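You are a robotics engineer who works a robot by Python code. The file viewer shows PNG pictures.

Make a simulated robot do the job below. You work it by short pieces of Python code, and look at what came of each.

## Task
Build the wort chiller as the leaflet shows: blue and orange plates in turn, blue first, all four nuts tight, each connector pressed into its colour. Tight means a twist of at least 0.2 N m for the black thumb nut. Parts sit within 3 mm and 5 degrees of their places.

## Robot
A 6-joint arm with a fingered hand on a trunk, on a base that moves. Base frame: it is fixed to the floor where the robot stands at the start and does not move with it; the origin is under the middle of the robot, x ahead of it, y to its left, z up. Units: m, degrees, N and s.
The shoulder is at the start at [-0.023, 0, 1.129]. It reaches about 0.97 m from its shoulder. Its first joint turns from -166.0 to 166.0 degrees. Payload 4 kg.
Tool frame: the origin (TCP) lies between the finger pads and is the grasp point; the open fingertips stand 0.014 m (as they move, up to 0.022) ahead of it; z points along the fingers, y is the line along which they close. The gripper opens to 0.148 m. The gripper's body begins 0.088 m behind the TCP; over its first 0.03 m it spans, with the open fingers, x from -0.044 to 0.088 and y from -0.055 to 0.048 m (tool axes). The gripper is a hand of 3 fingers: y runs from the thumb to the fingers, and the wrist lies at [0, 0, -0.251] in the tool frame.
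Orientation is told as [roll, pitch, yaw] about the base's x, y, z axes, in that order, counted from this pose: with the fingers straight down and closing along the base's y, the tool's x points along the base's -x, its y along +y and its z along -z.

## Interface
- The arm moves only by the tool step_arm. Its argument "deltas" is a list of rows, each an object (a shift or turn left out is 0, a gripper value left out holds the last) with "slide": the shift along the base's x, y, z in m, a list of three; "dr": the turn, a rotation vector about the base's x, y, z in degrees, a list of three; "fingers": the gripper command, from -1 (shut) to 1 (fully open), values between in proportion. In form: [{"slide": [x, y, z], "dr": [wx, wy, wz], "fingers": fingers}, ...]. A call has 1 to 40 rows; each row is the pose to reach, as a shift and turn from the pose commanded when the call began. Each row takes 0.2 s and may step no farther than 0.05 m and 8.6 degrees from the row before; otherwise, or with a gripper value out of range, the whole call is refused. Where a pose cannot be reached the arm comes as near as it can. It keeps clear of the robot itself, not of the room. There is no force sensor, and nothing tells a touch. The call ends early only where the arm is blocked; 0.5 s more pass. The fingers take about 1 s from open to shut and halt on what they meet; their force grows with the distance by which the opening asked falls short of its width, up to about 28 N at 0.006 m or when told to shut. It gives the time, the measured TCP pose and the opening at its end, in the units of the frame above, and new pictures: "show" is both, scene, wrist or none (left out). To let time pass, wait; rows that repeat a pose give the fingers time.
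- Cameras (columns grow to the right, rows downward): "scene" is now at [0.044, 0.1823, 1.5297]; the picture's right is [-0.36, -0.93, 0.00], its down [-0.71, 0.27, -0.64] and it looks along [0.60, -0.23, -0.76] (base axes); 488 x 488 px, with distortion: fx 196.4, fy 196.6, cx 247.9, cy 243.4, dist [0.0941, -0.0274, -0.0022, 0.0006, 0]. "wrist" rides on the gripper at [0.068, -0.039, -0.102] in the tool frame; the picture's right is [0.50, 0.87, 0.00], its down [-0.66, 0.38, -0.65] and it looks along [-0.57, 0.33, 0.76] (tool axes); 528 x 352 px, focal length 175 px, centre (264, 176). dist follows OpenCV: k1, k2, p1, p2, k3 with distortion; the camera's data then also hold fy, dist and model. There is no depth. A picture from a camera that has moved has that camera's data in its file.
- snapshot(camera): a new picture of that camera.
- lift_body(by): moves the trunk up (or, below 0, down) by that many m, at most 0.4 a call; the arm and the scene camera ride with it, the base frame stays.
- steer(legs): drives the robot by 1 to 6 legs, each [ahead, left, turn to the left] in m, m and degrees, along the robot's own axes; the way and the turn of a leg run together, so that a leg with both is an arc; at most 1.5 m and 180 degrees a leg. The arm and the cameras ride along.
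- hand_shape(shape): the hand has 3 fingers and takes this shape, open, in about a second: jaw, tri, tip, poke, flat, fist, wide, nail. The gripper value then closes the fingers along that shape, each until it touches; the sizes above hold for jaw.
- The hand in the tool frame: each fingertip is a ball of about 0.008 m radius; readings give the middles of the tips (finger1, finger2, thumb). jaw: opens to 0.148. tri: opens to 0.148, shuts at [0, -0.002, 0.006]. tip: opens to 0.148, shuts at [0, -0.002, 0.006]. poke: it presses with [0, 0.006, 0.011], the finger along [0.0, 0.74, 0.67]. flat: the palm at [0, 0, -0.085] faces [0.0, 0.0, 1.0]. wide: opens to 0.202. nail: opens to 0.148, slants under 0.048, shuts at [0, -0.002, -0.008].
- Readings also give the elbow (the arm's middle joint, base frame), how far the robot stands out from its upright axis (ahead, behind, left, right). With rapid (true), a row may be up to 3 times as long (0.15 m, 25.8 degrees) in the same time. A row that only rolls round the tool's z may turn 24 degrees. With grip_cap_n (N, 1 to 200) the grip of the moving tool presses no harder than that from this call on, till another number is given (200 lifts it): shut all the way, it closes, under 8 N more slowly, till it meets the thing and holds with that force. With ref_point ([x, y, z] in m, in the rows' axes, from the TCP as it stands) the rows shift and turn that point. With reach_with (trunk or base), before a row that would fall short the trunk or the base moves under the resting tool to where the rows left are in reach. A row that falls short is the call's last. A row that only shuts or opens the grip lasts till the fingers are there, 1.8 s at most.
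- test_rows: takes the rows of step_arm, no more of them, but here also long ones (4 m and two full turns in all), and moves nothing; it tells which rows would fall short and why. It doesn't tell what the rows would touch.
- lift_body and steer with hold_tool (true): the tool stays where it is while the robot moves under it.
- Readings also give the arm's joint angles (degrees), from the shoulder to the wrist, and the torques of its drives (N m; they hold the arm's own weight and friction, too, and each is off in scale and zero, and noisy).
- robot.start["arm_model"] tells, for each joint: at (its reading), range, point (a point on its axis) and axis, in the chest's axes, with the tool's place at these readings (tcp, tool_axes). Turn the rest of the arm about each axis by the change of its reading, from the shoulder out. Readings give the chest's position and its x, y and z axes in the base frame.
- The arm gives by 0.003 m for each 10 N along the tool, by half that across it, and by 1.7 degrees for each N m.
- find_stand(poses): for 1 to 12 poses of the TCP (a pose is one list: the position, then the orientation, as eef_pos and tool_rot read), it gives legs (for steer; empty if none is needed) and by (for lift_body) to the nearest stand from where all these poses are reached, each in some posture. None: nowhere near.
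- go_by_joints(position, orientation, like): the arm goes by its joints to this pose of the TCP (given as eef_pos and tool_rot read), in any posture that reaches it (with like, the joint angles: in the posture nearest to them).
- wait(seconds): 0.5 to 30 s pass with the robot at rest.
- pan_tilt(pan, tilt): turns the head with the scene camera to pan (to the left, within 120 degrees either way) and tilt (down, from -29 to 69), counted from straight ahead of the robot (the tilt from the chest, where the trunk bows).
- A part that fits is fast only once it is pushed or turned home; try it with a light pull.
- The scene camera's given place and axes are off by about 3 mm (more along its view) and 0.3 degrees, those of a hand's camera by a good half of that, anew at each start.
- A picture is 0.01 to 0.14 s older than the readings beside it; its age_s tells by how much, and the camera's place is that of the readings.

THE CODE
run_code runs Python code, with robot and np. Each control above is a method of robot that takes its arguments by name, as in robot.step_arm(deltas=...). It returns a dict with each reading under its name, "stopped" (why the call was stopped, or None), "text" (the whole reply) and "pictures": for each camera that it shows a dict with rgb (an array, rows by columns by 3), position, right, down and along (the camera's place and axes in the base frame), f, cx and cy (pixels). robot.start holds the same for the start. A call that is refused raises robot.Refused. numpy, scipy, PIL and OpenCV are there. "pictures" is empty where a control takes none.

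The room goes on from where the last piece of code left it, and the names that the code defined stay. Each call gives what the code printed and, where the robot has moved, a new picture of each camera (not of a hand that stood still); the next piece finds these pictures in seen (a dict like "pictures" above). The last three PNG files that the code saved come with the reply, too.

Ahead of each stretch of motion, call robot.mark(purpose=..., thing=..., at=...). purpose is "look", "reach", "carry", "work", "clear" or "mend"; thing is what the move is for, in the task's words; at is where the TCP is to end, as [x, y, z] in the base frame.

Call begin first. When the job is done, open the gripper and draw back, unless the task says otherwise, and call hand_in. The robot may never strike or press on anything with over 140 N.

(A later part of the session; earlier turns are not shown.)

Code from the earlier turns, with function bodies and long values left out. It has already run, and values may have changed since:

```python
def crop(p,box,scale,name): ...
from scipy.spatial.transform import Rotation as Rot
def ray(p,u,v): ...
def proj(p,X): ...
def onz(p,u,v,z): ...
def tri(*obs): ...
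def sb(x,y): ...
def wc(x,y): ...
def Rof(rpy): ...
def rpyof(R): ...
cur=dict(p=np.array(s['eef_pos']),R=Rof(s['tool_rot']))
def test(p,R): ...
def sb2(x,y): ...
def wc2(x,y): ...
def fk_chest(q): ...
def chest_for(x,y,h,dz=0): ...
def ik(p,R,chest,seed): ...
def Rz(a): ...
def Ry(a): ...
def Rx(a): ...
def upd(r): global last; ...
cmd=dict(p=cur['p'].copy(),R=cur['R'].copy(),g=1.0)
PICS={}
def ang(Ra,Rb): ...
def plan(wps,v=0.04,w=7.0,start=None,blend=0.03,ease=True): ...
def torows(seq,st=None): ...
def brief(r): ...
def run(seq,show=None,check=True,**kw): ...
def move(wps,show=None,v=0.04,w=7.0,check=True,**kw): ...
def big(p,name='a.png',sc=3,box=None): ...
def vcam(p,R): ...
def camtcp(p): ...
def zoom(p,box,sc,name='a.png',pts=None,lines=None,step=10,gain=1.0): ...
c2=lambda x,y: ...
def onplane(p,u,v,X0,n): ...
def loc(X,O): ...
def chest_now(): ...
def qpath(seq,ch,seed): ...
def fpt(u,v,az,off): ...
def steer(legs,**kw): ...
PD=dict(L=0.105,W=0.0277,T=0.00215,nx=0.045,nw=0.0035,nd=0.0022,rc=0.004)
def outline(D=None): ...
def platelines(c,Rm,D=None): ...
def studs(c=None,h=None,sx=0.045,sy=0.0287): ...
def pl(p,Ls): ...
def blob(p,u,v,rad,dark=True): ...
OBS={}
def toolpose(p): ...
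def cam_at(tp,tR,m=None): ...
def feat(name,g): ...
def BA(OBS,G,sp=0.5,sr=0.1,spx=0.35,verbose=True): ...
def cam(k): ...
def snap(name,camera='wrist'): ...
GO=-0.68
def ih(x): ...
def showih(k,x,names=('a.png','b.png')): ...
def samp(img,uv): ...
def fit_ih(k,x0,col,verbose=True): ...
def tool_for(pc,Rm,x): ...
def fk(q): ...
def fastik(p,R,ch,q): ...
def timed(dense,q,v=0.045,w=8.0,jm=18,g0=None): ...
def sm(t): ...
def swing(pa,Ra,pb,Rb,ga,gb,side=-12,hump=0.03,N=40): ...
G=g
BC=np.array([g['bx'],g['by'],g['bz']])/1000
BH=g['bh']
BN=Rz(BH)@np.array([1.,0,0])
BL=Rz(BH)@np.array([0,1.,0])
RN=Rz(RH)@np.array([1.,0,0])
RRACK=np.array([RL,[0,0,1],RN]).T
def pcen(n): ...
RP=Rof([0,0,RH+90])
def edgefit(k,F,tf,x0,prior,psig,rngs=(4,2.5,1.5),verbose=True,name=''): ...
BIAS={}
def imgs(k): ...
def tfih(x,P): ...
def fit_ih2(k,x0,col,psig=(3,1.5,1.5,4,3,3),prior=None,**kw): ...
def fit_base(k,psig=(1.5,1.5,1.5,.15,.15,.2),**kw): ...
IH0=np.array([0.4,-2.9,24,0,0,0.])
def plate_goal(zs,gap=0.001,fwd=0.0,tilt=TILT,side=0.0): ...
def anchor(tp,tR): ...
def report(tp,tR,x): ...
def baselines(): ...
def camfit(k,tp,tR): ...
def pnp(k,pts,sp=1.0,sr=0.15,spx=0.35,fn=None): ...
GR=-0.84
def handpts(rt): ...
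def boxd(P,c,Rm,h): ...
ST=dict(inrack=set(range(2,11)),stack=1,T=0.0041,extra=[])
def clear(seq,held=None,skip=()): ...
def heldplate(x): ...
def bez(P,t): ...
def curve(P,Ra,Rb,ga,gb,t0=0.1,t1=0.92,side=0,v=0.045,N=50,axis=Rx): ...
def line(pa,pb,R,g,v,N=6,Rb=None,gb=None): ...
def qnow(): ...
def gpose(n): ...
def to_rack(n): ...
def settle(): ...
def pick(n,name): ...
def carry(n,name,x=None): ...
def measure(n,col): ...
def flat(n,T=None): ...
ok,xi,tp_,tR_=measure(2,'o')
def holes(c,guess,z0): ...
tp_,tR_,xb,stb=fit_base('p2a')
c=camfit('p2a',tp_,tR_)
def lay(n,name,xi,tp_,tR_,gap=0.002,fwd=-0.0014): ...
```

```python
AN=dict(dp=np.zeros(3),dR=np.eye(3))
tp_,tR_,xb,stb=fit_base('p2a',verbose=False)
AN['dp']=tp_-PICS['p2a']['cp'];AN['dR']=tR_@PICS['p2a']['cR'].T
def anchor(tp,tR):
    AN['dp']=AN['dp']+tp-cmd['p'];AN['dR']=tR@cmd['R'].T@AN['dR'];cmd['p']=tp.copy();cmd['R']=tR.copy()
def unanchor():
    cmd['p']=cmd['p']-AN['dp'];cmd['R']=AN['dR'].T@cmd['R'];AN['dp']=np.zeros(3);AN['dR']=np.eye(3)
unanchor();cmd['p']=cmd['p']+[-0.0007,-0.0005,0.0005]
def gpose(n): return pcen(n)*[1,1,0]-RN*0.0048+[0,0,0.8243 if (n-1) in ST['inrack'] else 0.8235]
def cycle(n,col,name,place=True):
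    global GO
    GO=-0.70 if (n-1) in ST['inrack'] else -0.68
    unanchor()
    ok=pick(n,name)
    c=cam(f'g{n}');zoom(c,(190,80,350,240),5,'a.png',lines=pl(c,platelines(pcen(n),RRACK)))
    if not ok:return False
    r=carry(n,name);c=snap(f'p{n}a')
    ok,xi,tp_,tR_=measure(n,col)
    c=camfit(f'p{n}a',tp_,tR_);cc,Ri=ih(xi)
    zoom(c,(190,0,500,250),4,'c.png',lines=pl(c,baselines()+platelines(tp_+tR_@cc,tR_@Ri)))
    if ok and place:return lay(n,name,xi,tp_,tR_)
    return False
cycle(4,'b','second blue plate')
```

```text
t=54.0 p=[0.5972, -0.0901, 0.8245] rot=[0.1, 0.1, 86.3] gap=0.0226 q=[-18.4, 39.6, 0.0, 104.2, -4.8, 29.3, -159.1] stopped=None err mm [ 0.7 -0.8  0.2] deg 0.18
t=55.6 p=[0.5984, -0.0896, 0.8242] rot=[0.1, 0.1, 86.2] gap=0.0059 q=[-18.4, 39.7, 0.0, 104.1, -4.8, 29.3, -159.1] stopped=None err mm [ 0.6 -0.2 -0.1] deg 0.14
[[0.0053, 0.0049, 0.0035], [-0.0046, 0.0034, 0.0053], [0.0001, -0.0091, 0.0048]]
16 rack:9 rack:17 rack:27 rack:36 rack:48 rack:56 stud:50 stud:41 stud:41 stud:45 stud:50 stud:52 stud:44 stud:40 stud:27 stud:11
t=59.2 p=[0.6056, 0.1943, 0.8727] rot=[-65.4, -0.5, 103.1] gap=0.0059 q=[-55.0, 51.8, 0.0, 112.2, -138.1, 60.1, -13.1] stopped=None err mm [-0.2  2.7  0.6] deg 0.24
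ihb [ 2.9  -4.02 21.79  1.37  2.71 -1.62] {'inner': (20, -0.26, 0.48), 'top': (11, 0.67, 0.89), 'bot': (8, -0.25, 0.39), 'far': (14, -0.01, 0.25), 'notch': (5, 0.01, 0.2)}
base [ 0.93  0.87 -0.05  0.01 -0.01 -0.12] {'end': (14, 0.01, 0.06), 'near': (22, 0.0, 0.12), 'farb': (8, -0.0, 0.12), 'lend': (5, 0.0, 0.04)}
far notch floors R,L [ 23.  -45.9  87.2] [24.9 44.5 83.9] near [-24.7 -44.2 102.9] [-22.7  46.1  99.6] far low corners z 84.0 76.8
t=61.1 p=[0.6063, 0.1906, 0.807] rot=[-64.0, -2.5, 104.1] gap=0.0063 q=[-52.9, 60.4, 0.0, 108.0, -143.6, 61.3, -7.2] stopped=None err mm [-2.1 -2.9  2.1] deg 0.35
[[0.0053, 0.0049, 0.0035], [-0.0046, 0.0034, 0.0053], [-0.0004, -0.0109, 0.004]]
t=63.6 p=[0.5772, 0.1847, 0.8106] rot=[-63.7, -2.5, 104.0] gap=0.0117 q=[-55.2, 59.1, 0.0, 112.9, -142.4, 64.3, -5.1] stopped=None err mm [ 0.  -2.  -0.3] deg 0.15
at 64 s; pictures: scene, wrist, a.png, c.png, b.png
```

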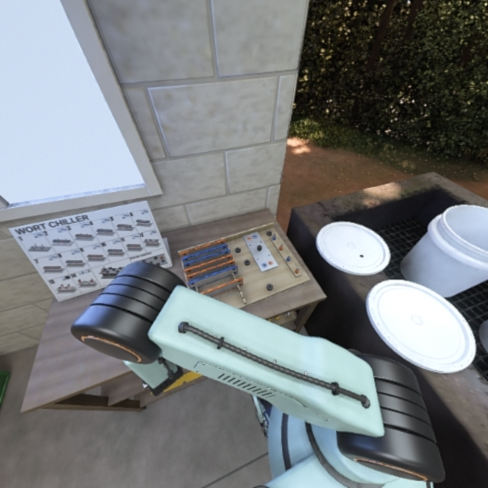

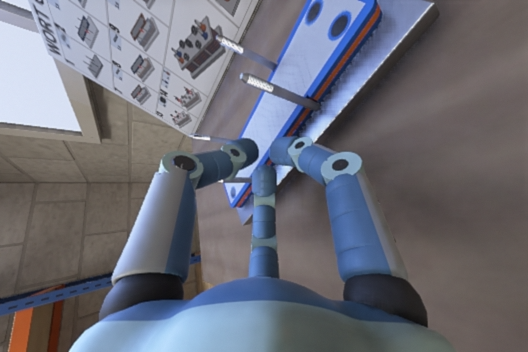

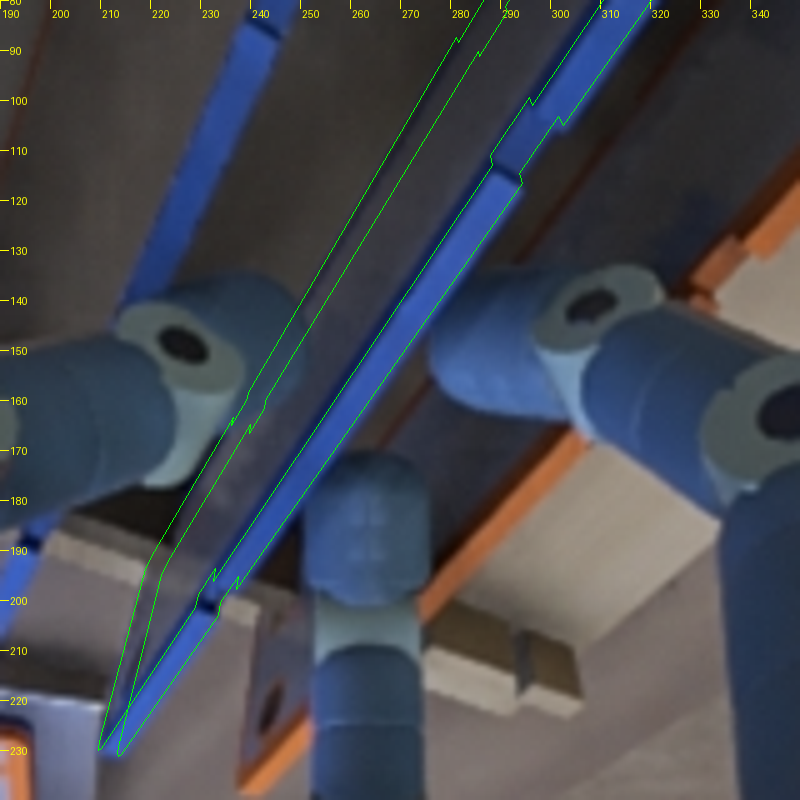

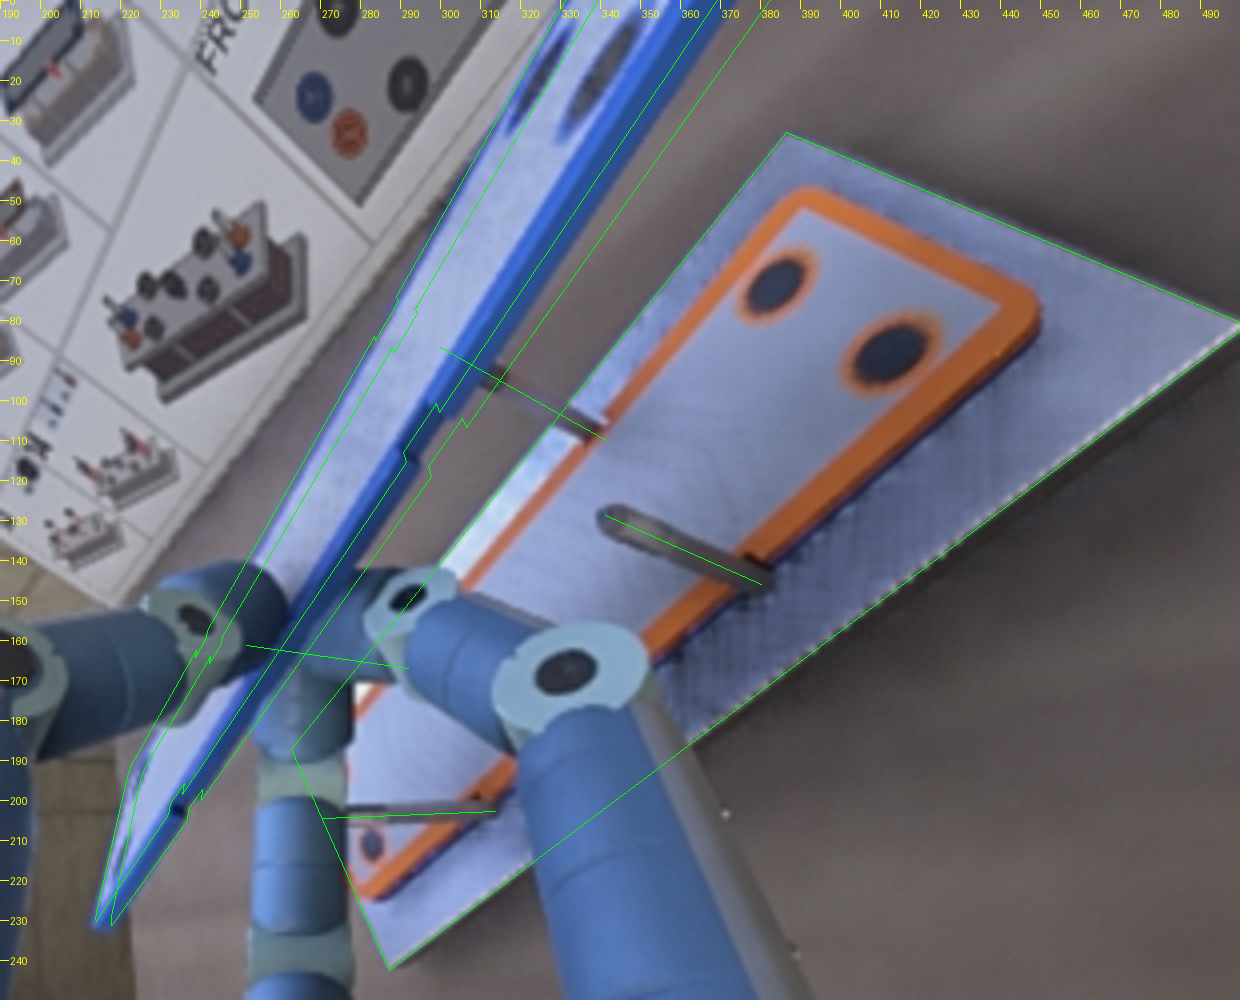

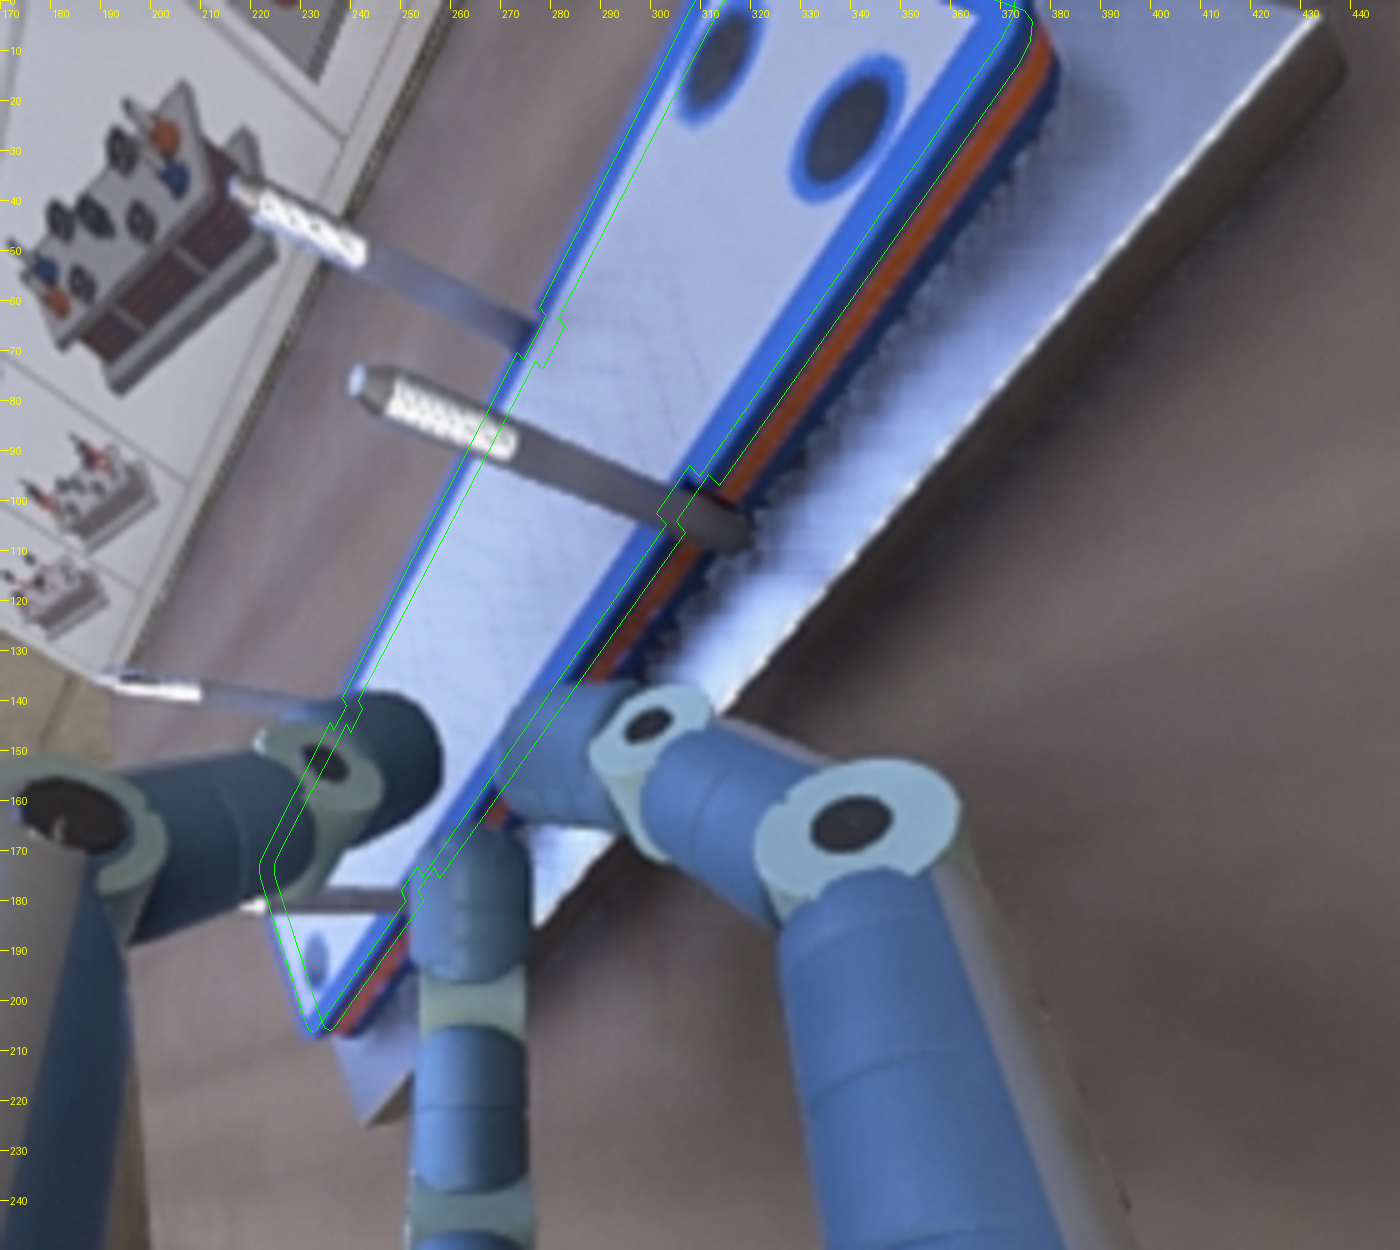

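```python
def fit_best(k,col):
    best=None
    for rz in (0,-2,2,-4,4,-6,6):
        for rx in (0,-3,3):
            x0=IH0+[0,0,0,rx,0,rz]
            try:x,st=fit_ih2(k,x0,col,psig=(2,2,1.5,5,2.5,6),verbose=False)
            except Exception: continue
            sc=sum(v[0]/(1+(v[1]**2+v[2]**2)/0.16) for v in st.values())
            if best is None or sc>best[0]:best=(sc,x,st)
        if best[0]>(64 if col=='b' else 48):break
    print('in hand',round(best[0],1),best[1].round(2),best[2]);return best
for k,col in(('p1a','b'),('p2a','o'),('p4a','b')):
    sc,x,st=fit_best(k,col)
showih('p4a',x)
```

```text
in hand 68.5 [ 0.85 -2.81 23.7  -0.32  0.7  -0.1 ] {'inner': (21, 0.02, 0.21), 'top': (21, 0.07, 0.19), 'bot': (20, -0.1, 0.15), 'far': (14, 0.03, 0.07), 'notch': (6, 0.05, 0.15)}
in hand 51.4 [-0.48 -3.74 24.53  0.29  0.67 -0.25] {'inner': (21, 0.05, 0.83), 'top': (21, 0.05, 0.21), 'bot': (21, -0.08, 0.17), 'far': (14, -0.02, 0.33), 'notch': (6, 0.0, 0.09)}
in hand 62.4 [ 0.81 -3.38 24.6  -0.06  0.46 -1.78] {'inner': (21, -0.08, 0.46), 'top': (21, 0.08, 0.17), 'bot': (21, -0.09, 0.15), 'far': (14, -0.01, 0.11), 'notch': (6, 0.03, 0.09)}
at 64 s; pictures: a.png, b.png
```

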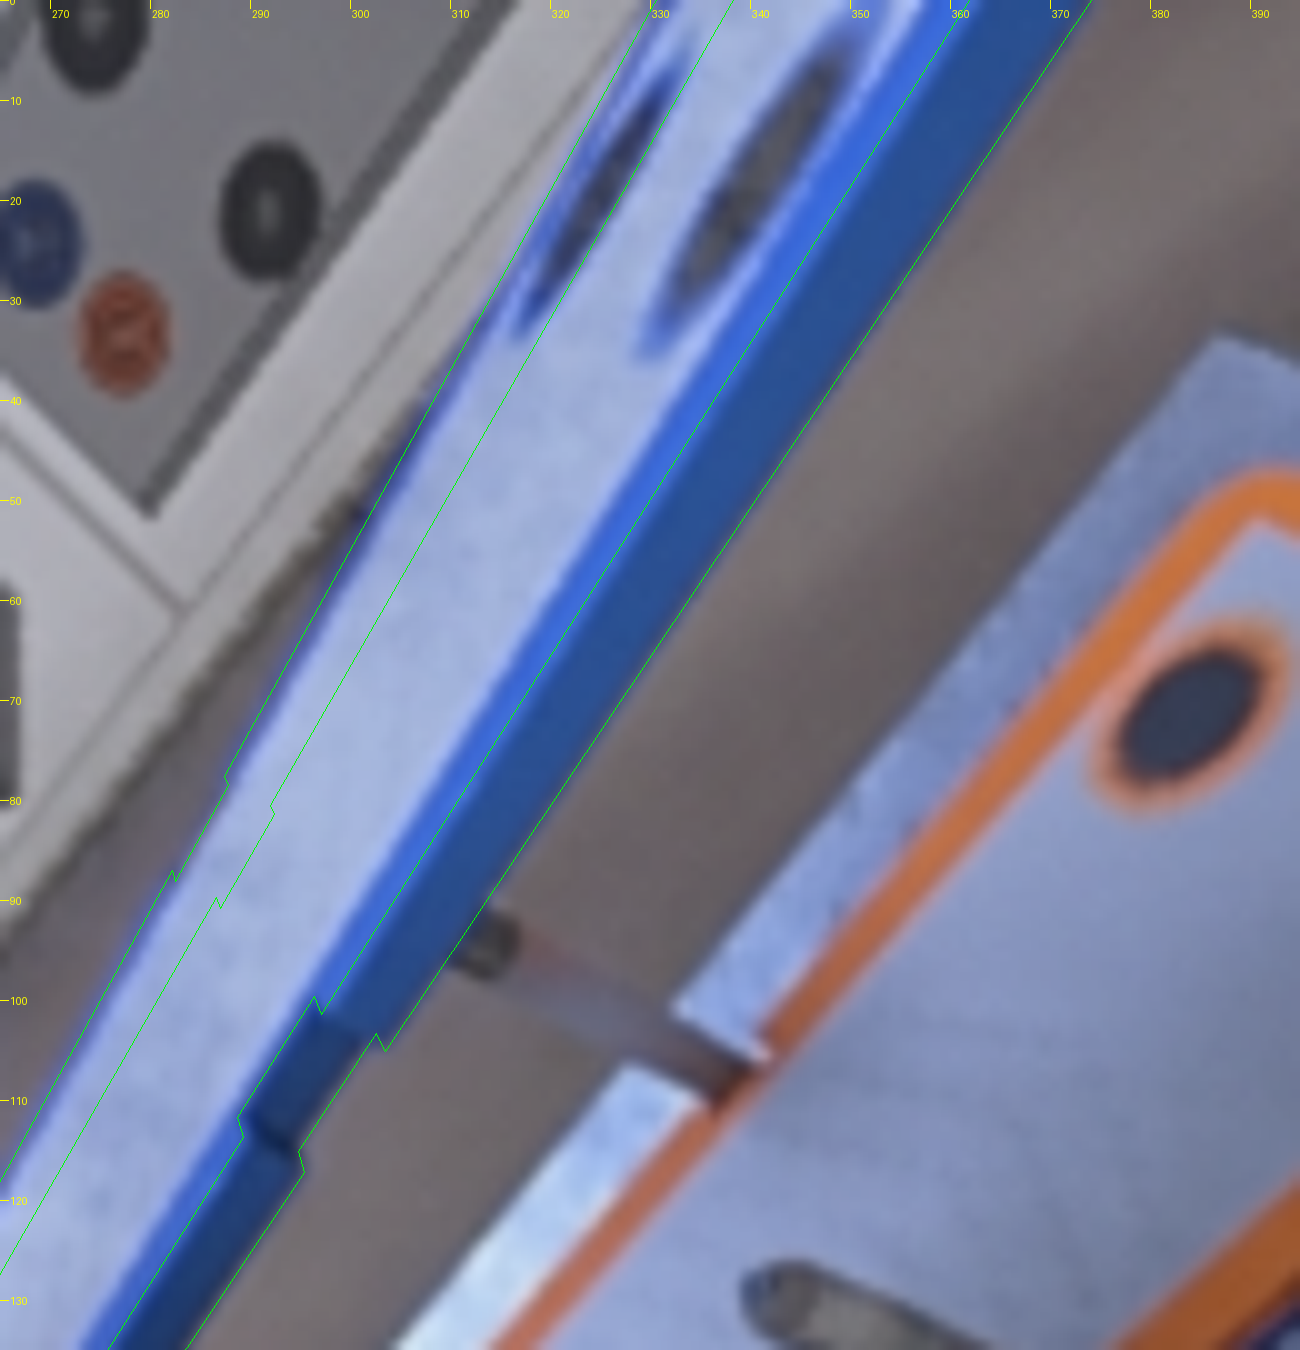

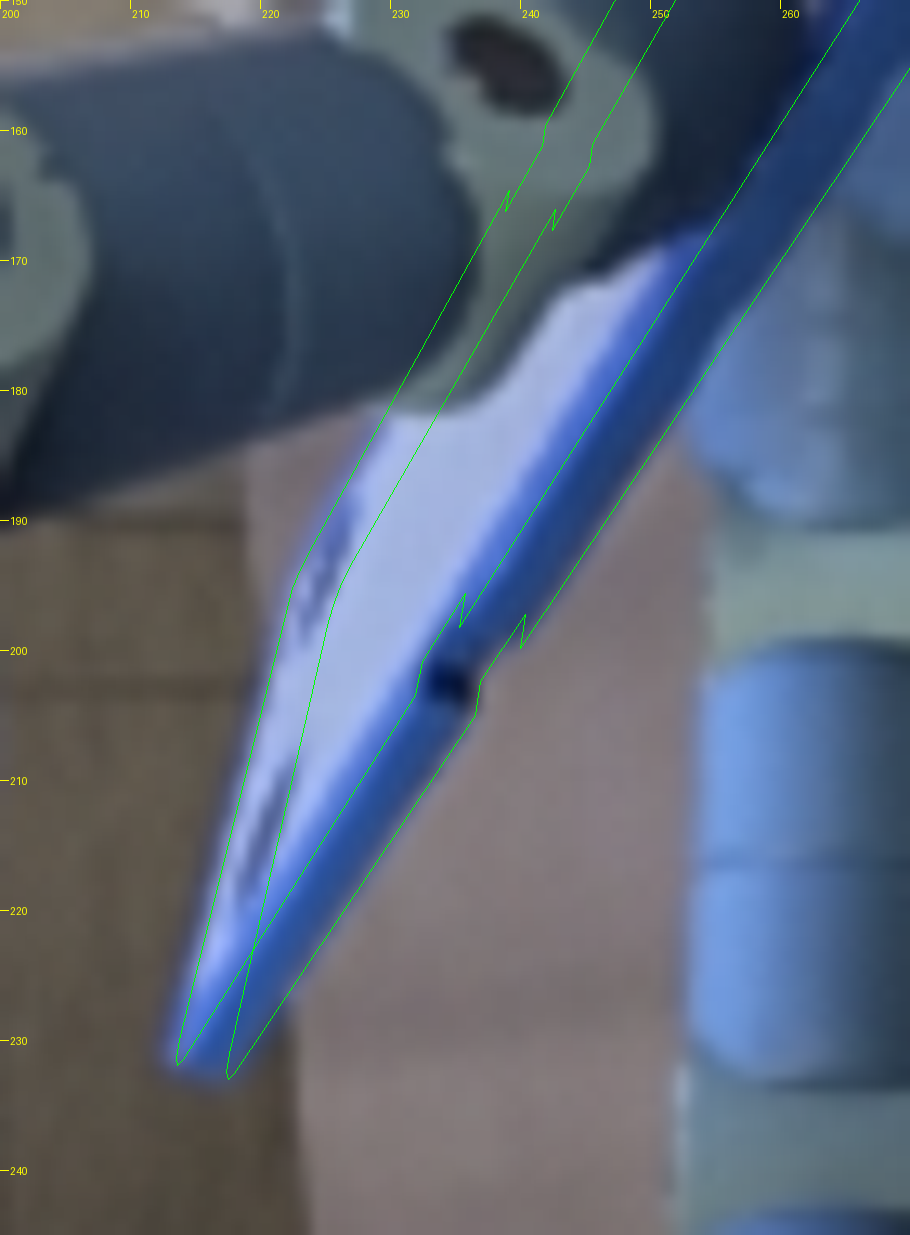

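```python
def measure(n,col):
    sc,xi,st=fit_best(f'p{n}a',col);tp_,tR_,xb,stb=fit_base(f'p{n}a');report(tp_,tR_,xi)
    ok=np.abs(xi-IH0)[:3].max()<2.8 and np.abs(xi[3:]).max()<5 and st['notch'][0]>=5 and st['top'][0]>=18 and st['bot'][0]>=17 and st['top'][2]<0.4 and stb['lend'][0]>=3 and stb['farb'][0]>=4 and np.abs(xb[:3]).max()<3.5 and max(v[2] for v in stb.values())<0.4
    return ok,xi,tp_,tR_
cycle(3,'o','second orange plate')
```

```text
t=67.4 p=[0.5653, -0.0882, 0.8245] rot=[0.1, 0.1, 86.2] gap=0.0225 q=[-19.5, 37.0, 0.0, 110.8, -5.9, 25.3, -156.8] stopped=None err mm [ 0.8 -1.   1. ] deg 0.14
t=68.7 p=[0.5657, -0.09, 0.824] rot=[0.1, 0.1, 86.2] gap=0.0044 q=[-19.4, 37.1, 0.0, 110.7, -5.9, 25.4, -156.9] stopped=None err mm [-0.1 -2.7  0.5] deg 0.14
[[0.0096, 0.0065, 0.0063], [-0.006, 0.0044, 0.0065], [-0.0007, -0.0126, 0.0054]]
16 table:16 table:30 table:52 rack:62 rack:66 rack:68 stud:51 stud:41 stud:39 stud:42 stud:46 stud:51 stud:46 stud:40 stud:27 stud:11
t=72.4 p=[0.607, 0.1922, 0.8723] rot=[-65.3, -0.5, 102.8] gap=0.0026 q=[-54.9, 51.7, 0.0, 112.1, -137.8, 59.8, -13.3] stopped=None err mm [1.2 0.6 0.2] deg 0.16
in hand 53.7 [-0.17 -1.71 25.18 -0.43  0.48 -1.22] {'inner': (20, 0.04, 0.82), 'top': (21, 0.08, 0.16), 'bot': (21, -0.08, 0.18), 'far': (14, 0.05, 0.26), 'notch': (6, 0.0, 0.08)}
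base [ 1.47  0.2   1.03 -0.   -0.02 -0.18] {'end': (14, 0.0, 0.06), 'near': (22, -0.01, 0.15), 'farb': (8, 0.03, 0.12), 'lend': (5, -0.01, 0.06)}
far notch floors R,L [ 27.1 -43.6  82.1] [26.4 46.7 80.8] near [-20.  -43.7  99.5] [-20.6  46.7  98.2] far low corners z 77.7 74.9
t=74.2 p=[0.6041, 0.1901, 0.8114] rot=[-65.6, -0.9, 102.8] gap=0.0026 q=[-54.1, 60.8, 0.0, 107.7, -140.6, 63.6, -9.2] stopped=None err mm [-2.6 -0.7 -0.7] deg 0.71
[[0.0061, 0.005, 0.0038], [-0.0047, 0.0052, 0.0041], [-0.0002, -0.009, 0.0057]]
t=76.9 p=[0.5736, 0.1844, 0.8175] rot=[-65.6, -0.8, 102.8] gap=0.0113 q=[-56.7, 59.4, 0.0, 113.0, -139.0, 66.7, -6.8] stopped=None err mm [-1.9  0.4 -0.6] deg 0.77
at 77 s; pictures: scene, wrist, a.png, c.png, b.png
```

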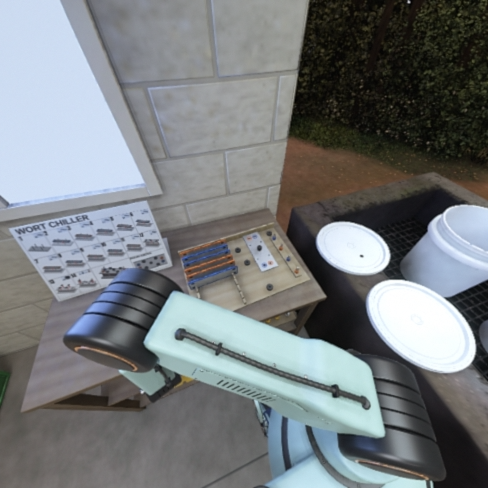

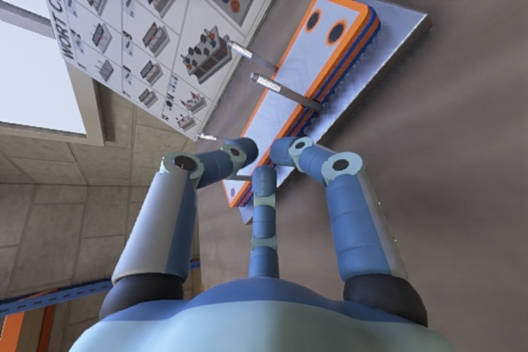

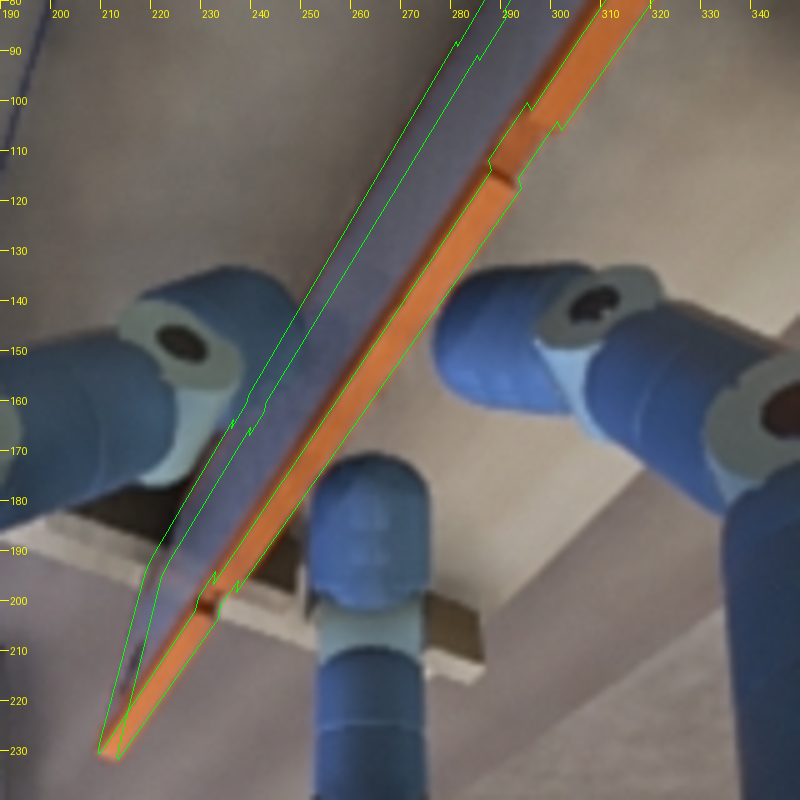

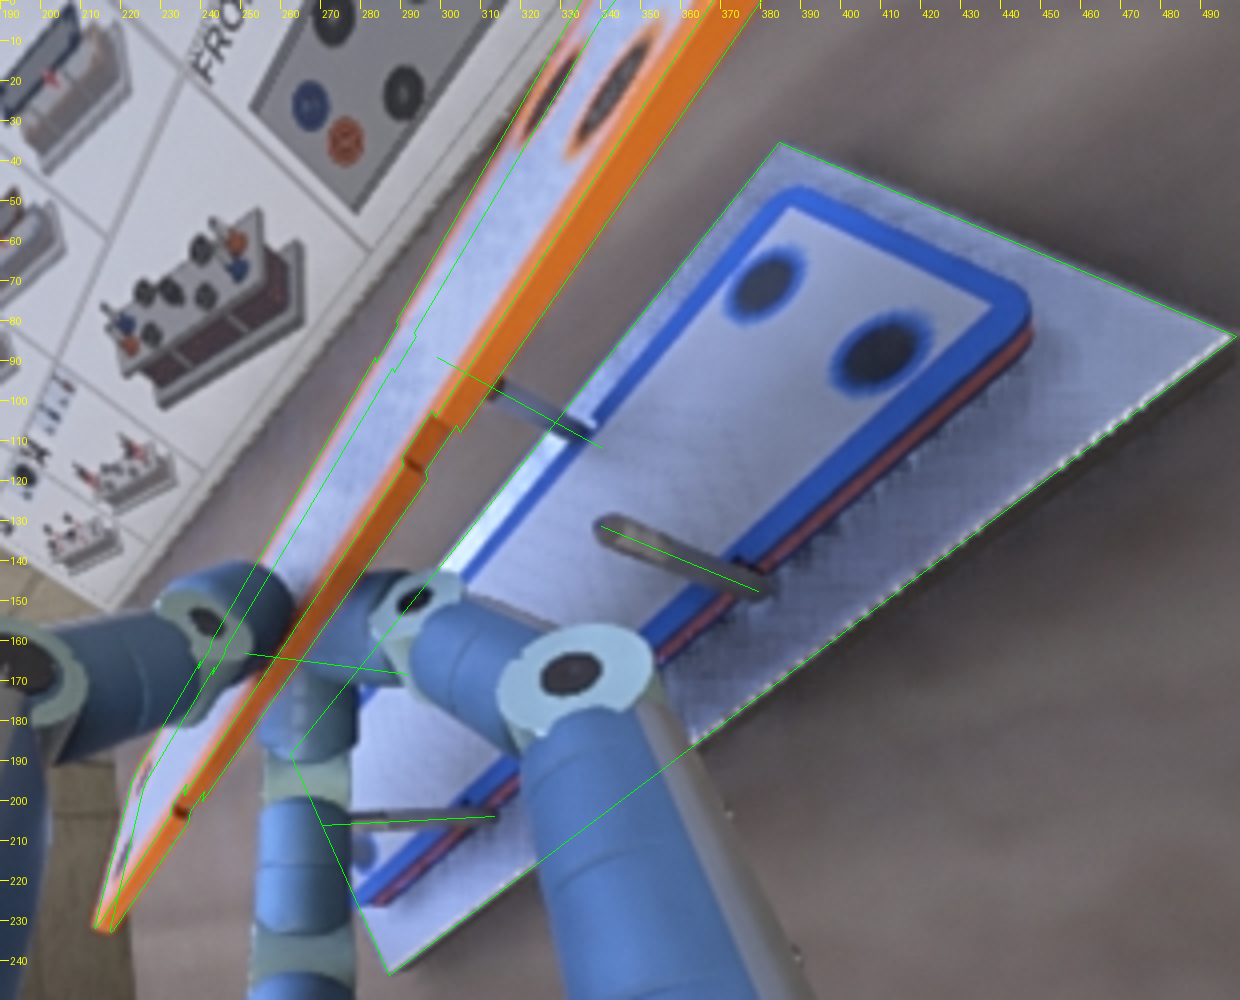

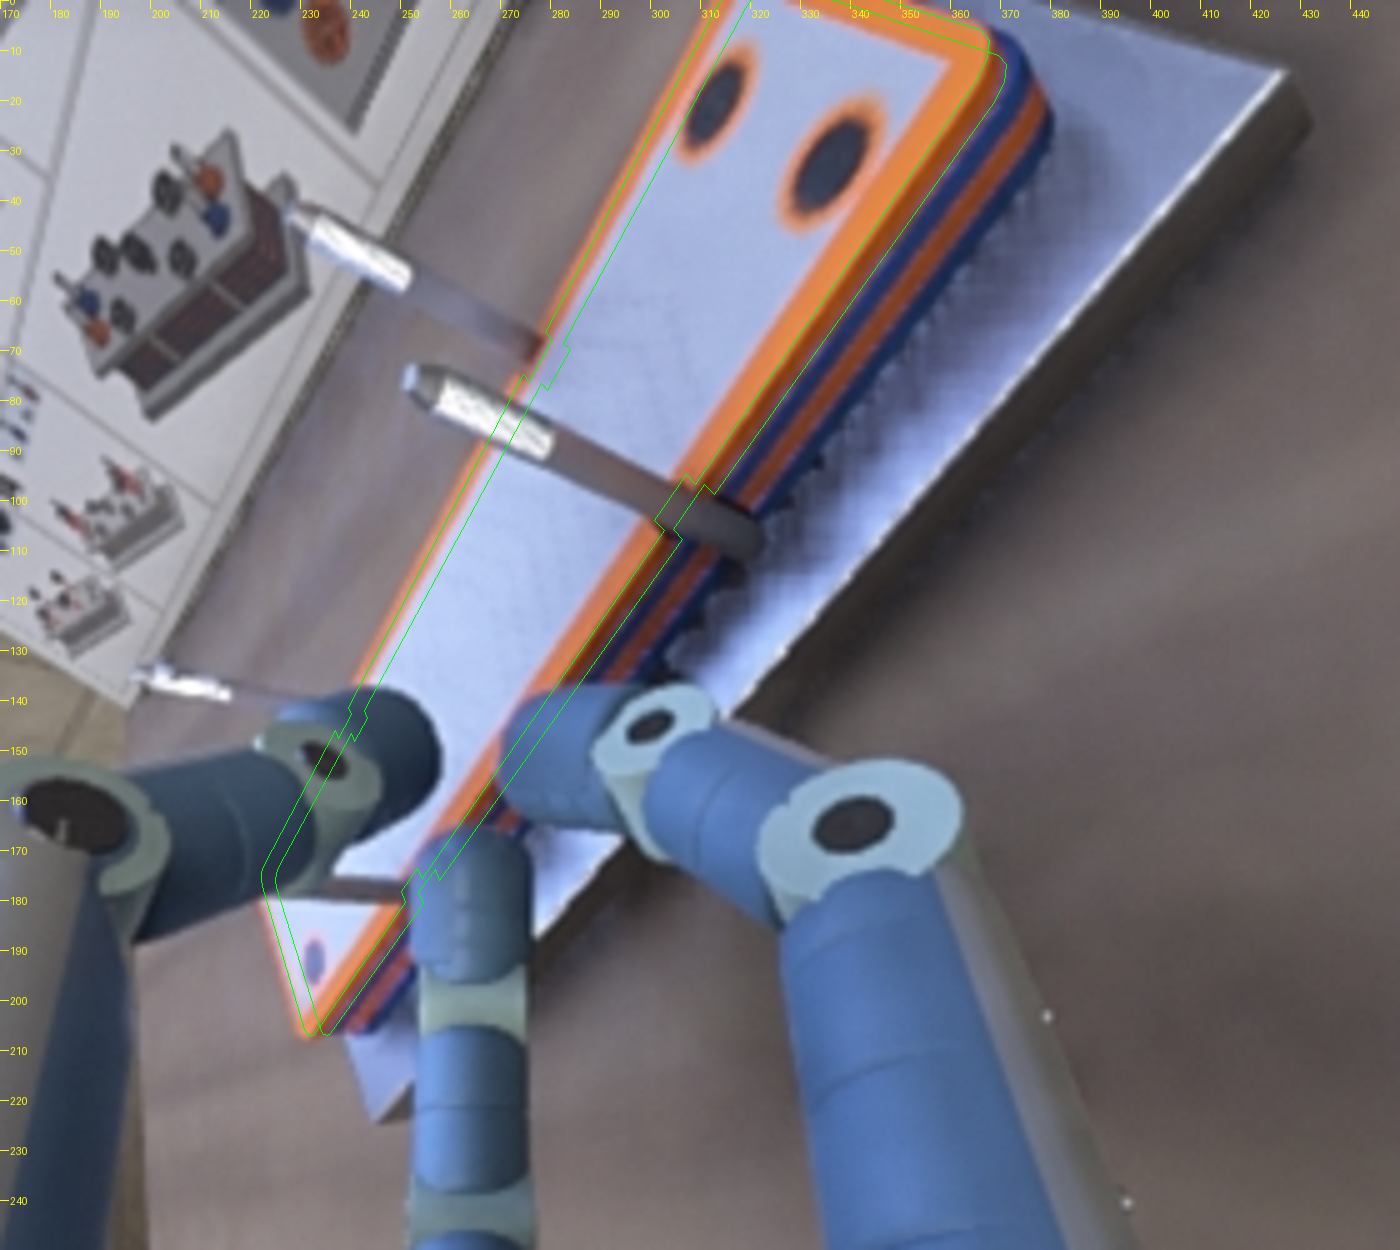

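```python
def fit_base(k,psig=(1.5,1.5,1.5,.15,.15,.2),hs=None,**kw):
    Y,C,rgb=imgs(k);B_=rgb[...,2];tp,tR=toolpose(PICS[k]);bw,bl=G['bw']/1000,G['bl']/1000;F=[]
    for a in np.linspace(-.042,.042,14):F.append(('end',[a,-bl,0],[1,0,0],[0,-1,0],B_,'fall',.3,8))
    for b in np.r_[np.linspace(-.11,-.04,14),np.linspace(.06,.108,8)]:F.append(('near',[-bw,b,0],[0,1,0],[-1,0,0],B_,'fall',.3,8))
    for b in np.linspace(-.112,-.06,8):F.append(('farb',[bw,b,0],[0,1,0],[1,0,0],B_,'fall',.3,8))
    for a in np.linspace(-.045,-.031,6):F.append(('lend',[a,bl,0],[1,0,0],[0,1,0],B_,'fall',.2,8))
    hs=ST['stack']*ST['T'] if hs is None else hs
    o=Rz(BH).T@(cam_at(tp,tR)['position']-BC)
    def vis(P):
        Q=np.array(P)+np.linspace(0,0.5,100)[:,None]*(o-np.array(P));return boxd(Q,np.array([0,0,hs/2]),np.eye(3),np.array([.0285,.106,hs/2])).min()>0.0025
    F=[f for f in F if vis(f[1])]
    def pose(x):return tp+x[:3]/1000,Rot.from_rotvec(x[3:],degrees=True).as_matrix()@tR
    def tf(x,P):
        a,R=pose(x);return (BC+P@Rz(BH).T-a)@R
    x,st=edgefit(k,F,tf,np.zeros(6),np.zeros(6),np.array(psig),name='base',**kw);return (*pose(x),x,st)
for k in('p1a','p2a','p4a','p3a'):fit_base(k,hs=0.04)
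def measure(n,col):
    sc,xi,st=fit_best(f'p{n}a',col);tp_,tR_,xb,stb=fit_base(f'p{n}a');report(tp_,tR_,xi)
    ok=np.abs(xi-IH0)[:3].max()<2.8 and np.abs(xi[3:]).max()<5 and st['notch'][0]>=5 and st['top'][0]>=18 and st['bot'][0]>=17 and st['top'][2]<0.4 and stb['lend'][0]>=3 and stb['end'][0]>=6 and np.abs(xb[:3]).max()<3.5 and max(v[2] for v in stb.values())<0.4
    return ok,xi,tp_,tR_
cycle(5,'b','third blue plate')
```

```text
base [-0.04 -0.4   0.15 -0.    0.01 -0.07] {'end': (4, -0.02, 0.04), 'near': (22, -0.0, 0.13), 'lend': (6, 0.01, 0.11)}
base [ 1.74  0.1   1.37  0.03 -0.01 -0.15] {'end': (4, 0.0, 0.1), 'near': (22, 0.0, 0.15), 'lend': (6, 0.0, 0.08)}
base [ 0.97  0.8  -0.11  0.03 -0.01 -0.13] {'end': (4, -0.0, 0.0), 'near': (22, 0.0, 0.12), 'lend': (6, -0.02, 0.07)}
base [ 1.56  0.11  0.98  0.02 -0.   -0.2 ] {'end': (4, -0.02, 0.04), 'near': (22, 0.01, 0.14), 'lend': (6, 0.0, 0.08)}
t=80.6 p=[0.627, -0.0916, 0.824] rot=[0.1, -0.1, 86.1] gap=0.0232 q=[-17.4, 42.3, 0.0, 97.5, -4.0, 33.2, -160.9] stopped=None err mm [-1.4 -0.1  0.5] deg 0.17
t=81.9 p=[0.6299, -0.0911, 0.8247] rot=[0.1, -0.1, 86.1] gap=0.0036 q=[-17.4, 42.5, 0.0, 97.1, -4.0, 33.4, -160.9] stopped=None err mm [0.2 0.5 1.2] deg 0.17
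[[0.0078, 0.0053, 0.0049], [-0.0048, 0.0053, 0.0064], [0.0001, -0.0109, 0.0064]]
17 rack:11 rack:19 rack:29 rack:35 rack:48 rack:57 stud:62 stud:51 stud:47 stud:47 stud:49 stud:50 stud:47 stud:42 stud:39 stud:26 stud:11
t=85.7 p=[0.604, 0.1908, 0.8744] rot=[-65.3, -0.3, 102.9] gap=0.004 q=[-55.1, 51.5, 0.0, 112.5, -137.8, 60.1, -13.3] stopped=None err mm [-1.8 -0.8  2.3] deg 0.09
in hand 65.6 [ 0.72 -2.39 24.47 -0.81  0.69 -2.49] {'inner': (21, -0.04, 0.28), 'top': (21, 0.11, 0.21), 'bot': (21, -0.08, 0.16), 'far': (14, -0.05, 0.1), 'notch': (6, 0.01, 0.11)}
base [ 0.72  0.72  0.64  0.01 -0.02 -0.17] {'end': (14, -0.0, 0.08), 'near': (22, 0.01, 0.13), 'farb': (8, 0.02, 0.14), 'lend': (6, -0.0, 0.08)}
far notch floors R,L [ 24.8 -44.8  84.9] [23.4 45.6 81.4] near [-22.2 -44.8 102.5] [-23.6  45.5  99. ] far low corners z 81.8 74.1
t=87.4 p=[0.6052, 0.1909, 0.8156] rot=[-65.9, -2.6, 102.0] gap=0.0042 q=[-54.1, 60.4, 0.0, 107.8, -140.5, 63.6, -7.4] stopped=None err mm [-1.7 -0.8 -0. ] deg 0.14
[[0.0055, 0.0045, 0.0044], [-0.0026, 0.0048, 0.0039], [-0.0002, -0.0092, 0.0053]]
t=89.9 p=[0.5762, 0.1856, 0.8214] rot=[-65.7, -2.6, 102.0] gap=0.0121 q=[-56.7, 59.0, 0.0, 112.6, -138.9, 66.5, -5.3] stopped=None err mm [ 0.6  0.7 -0.2] deg 0.15
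at 90 s; pictures: scene, wrist, a.png, c.png, b.png
```

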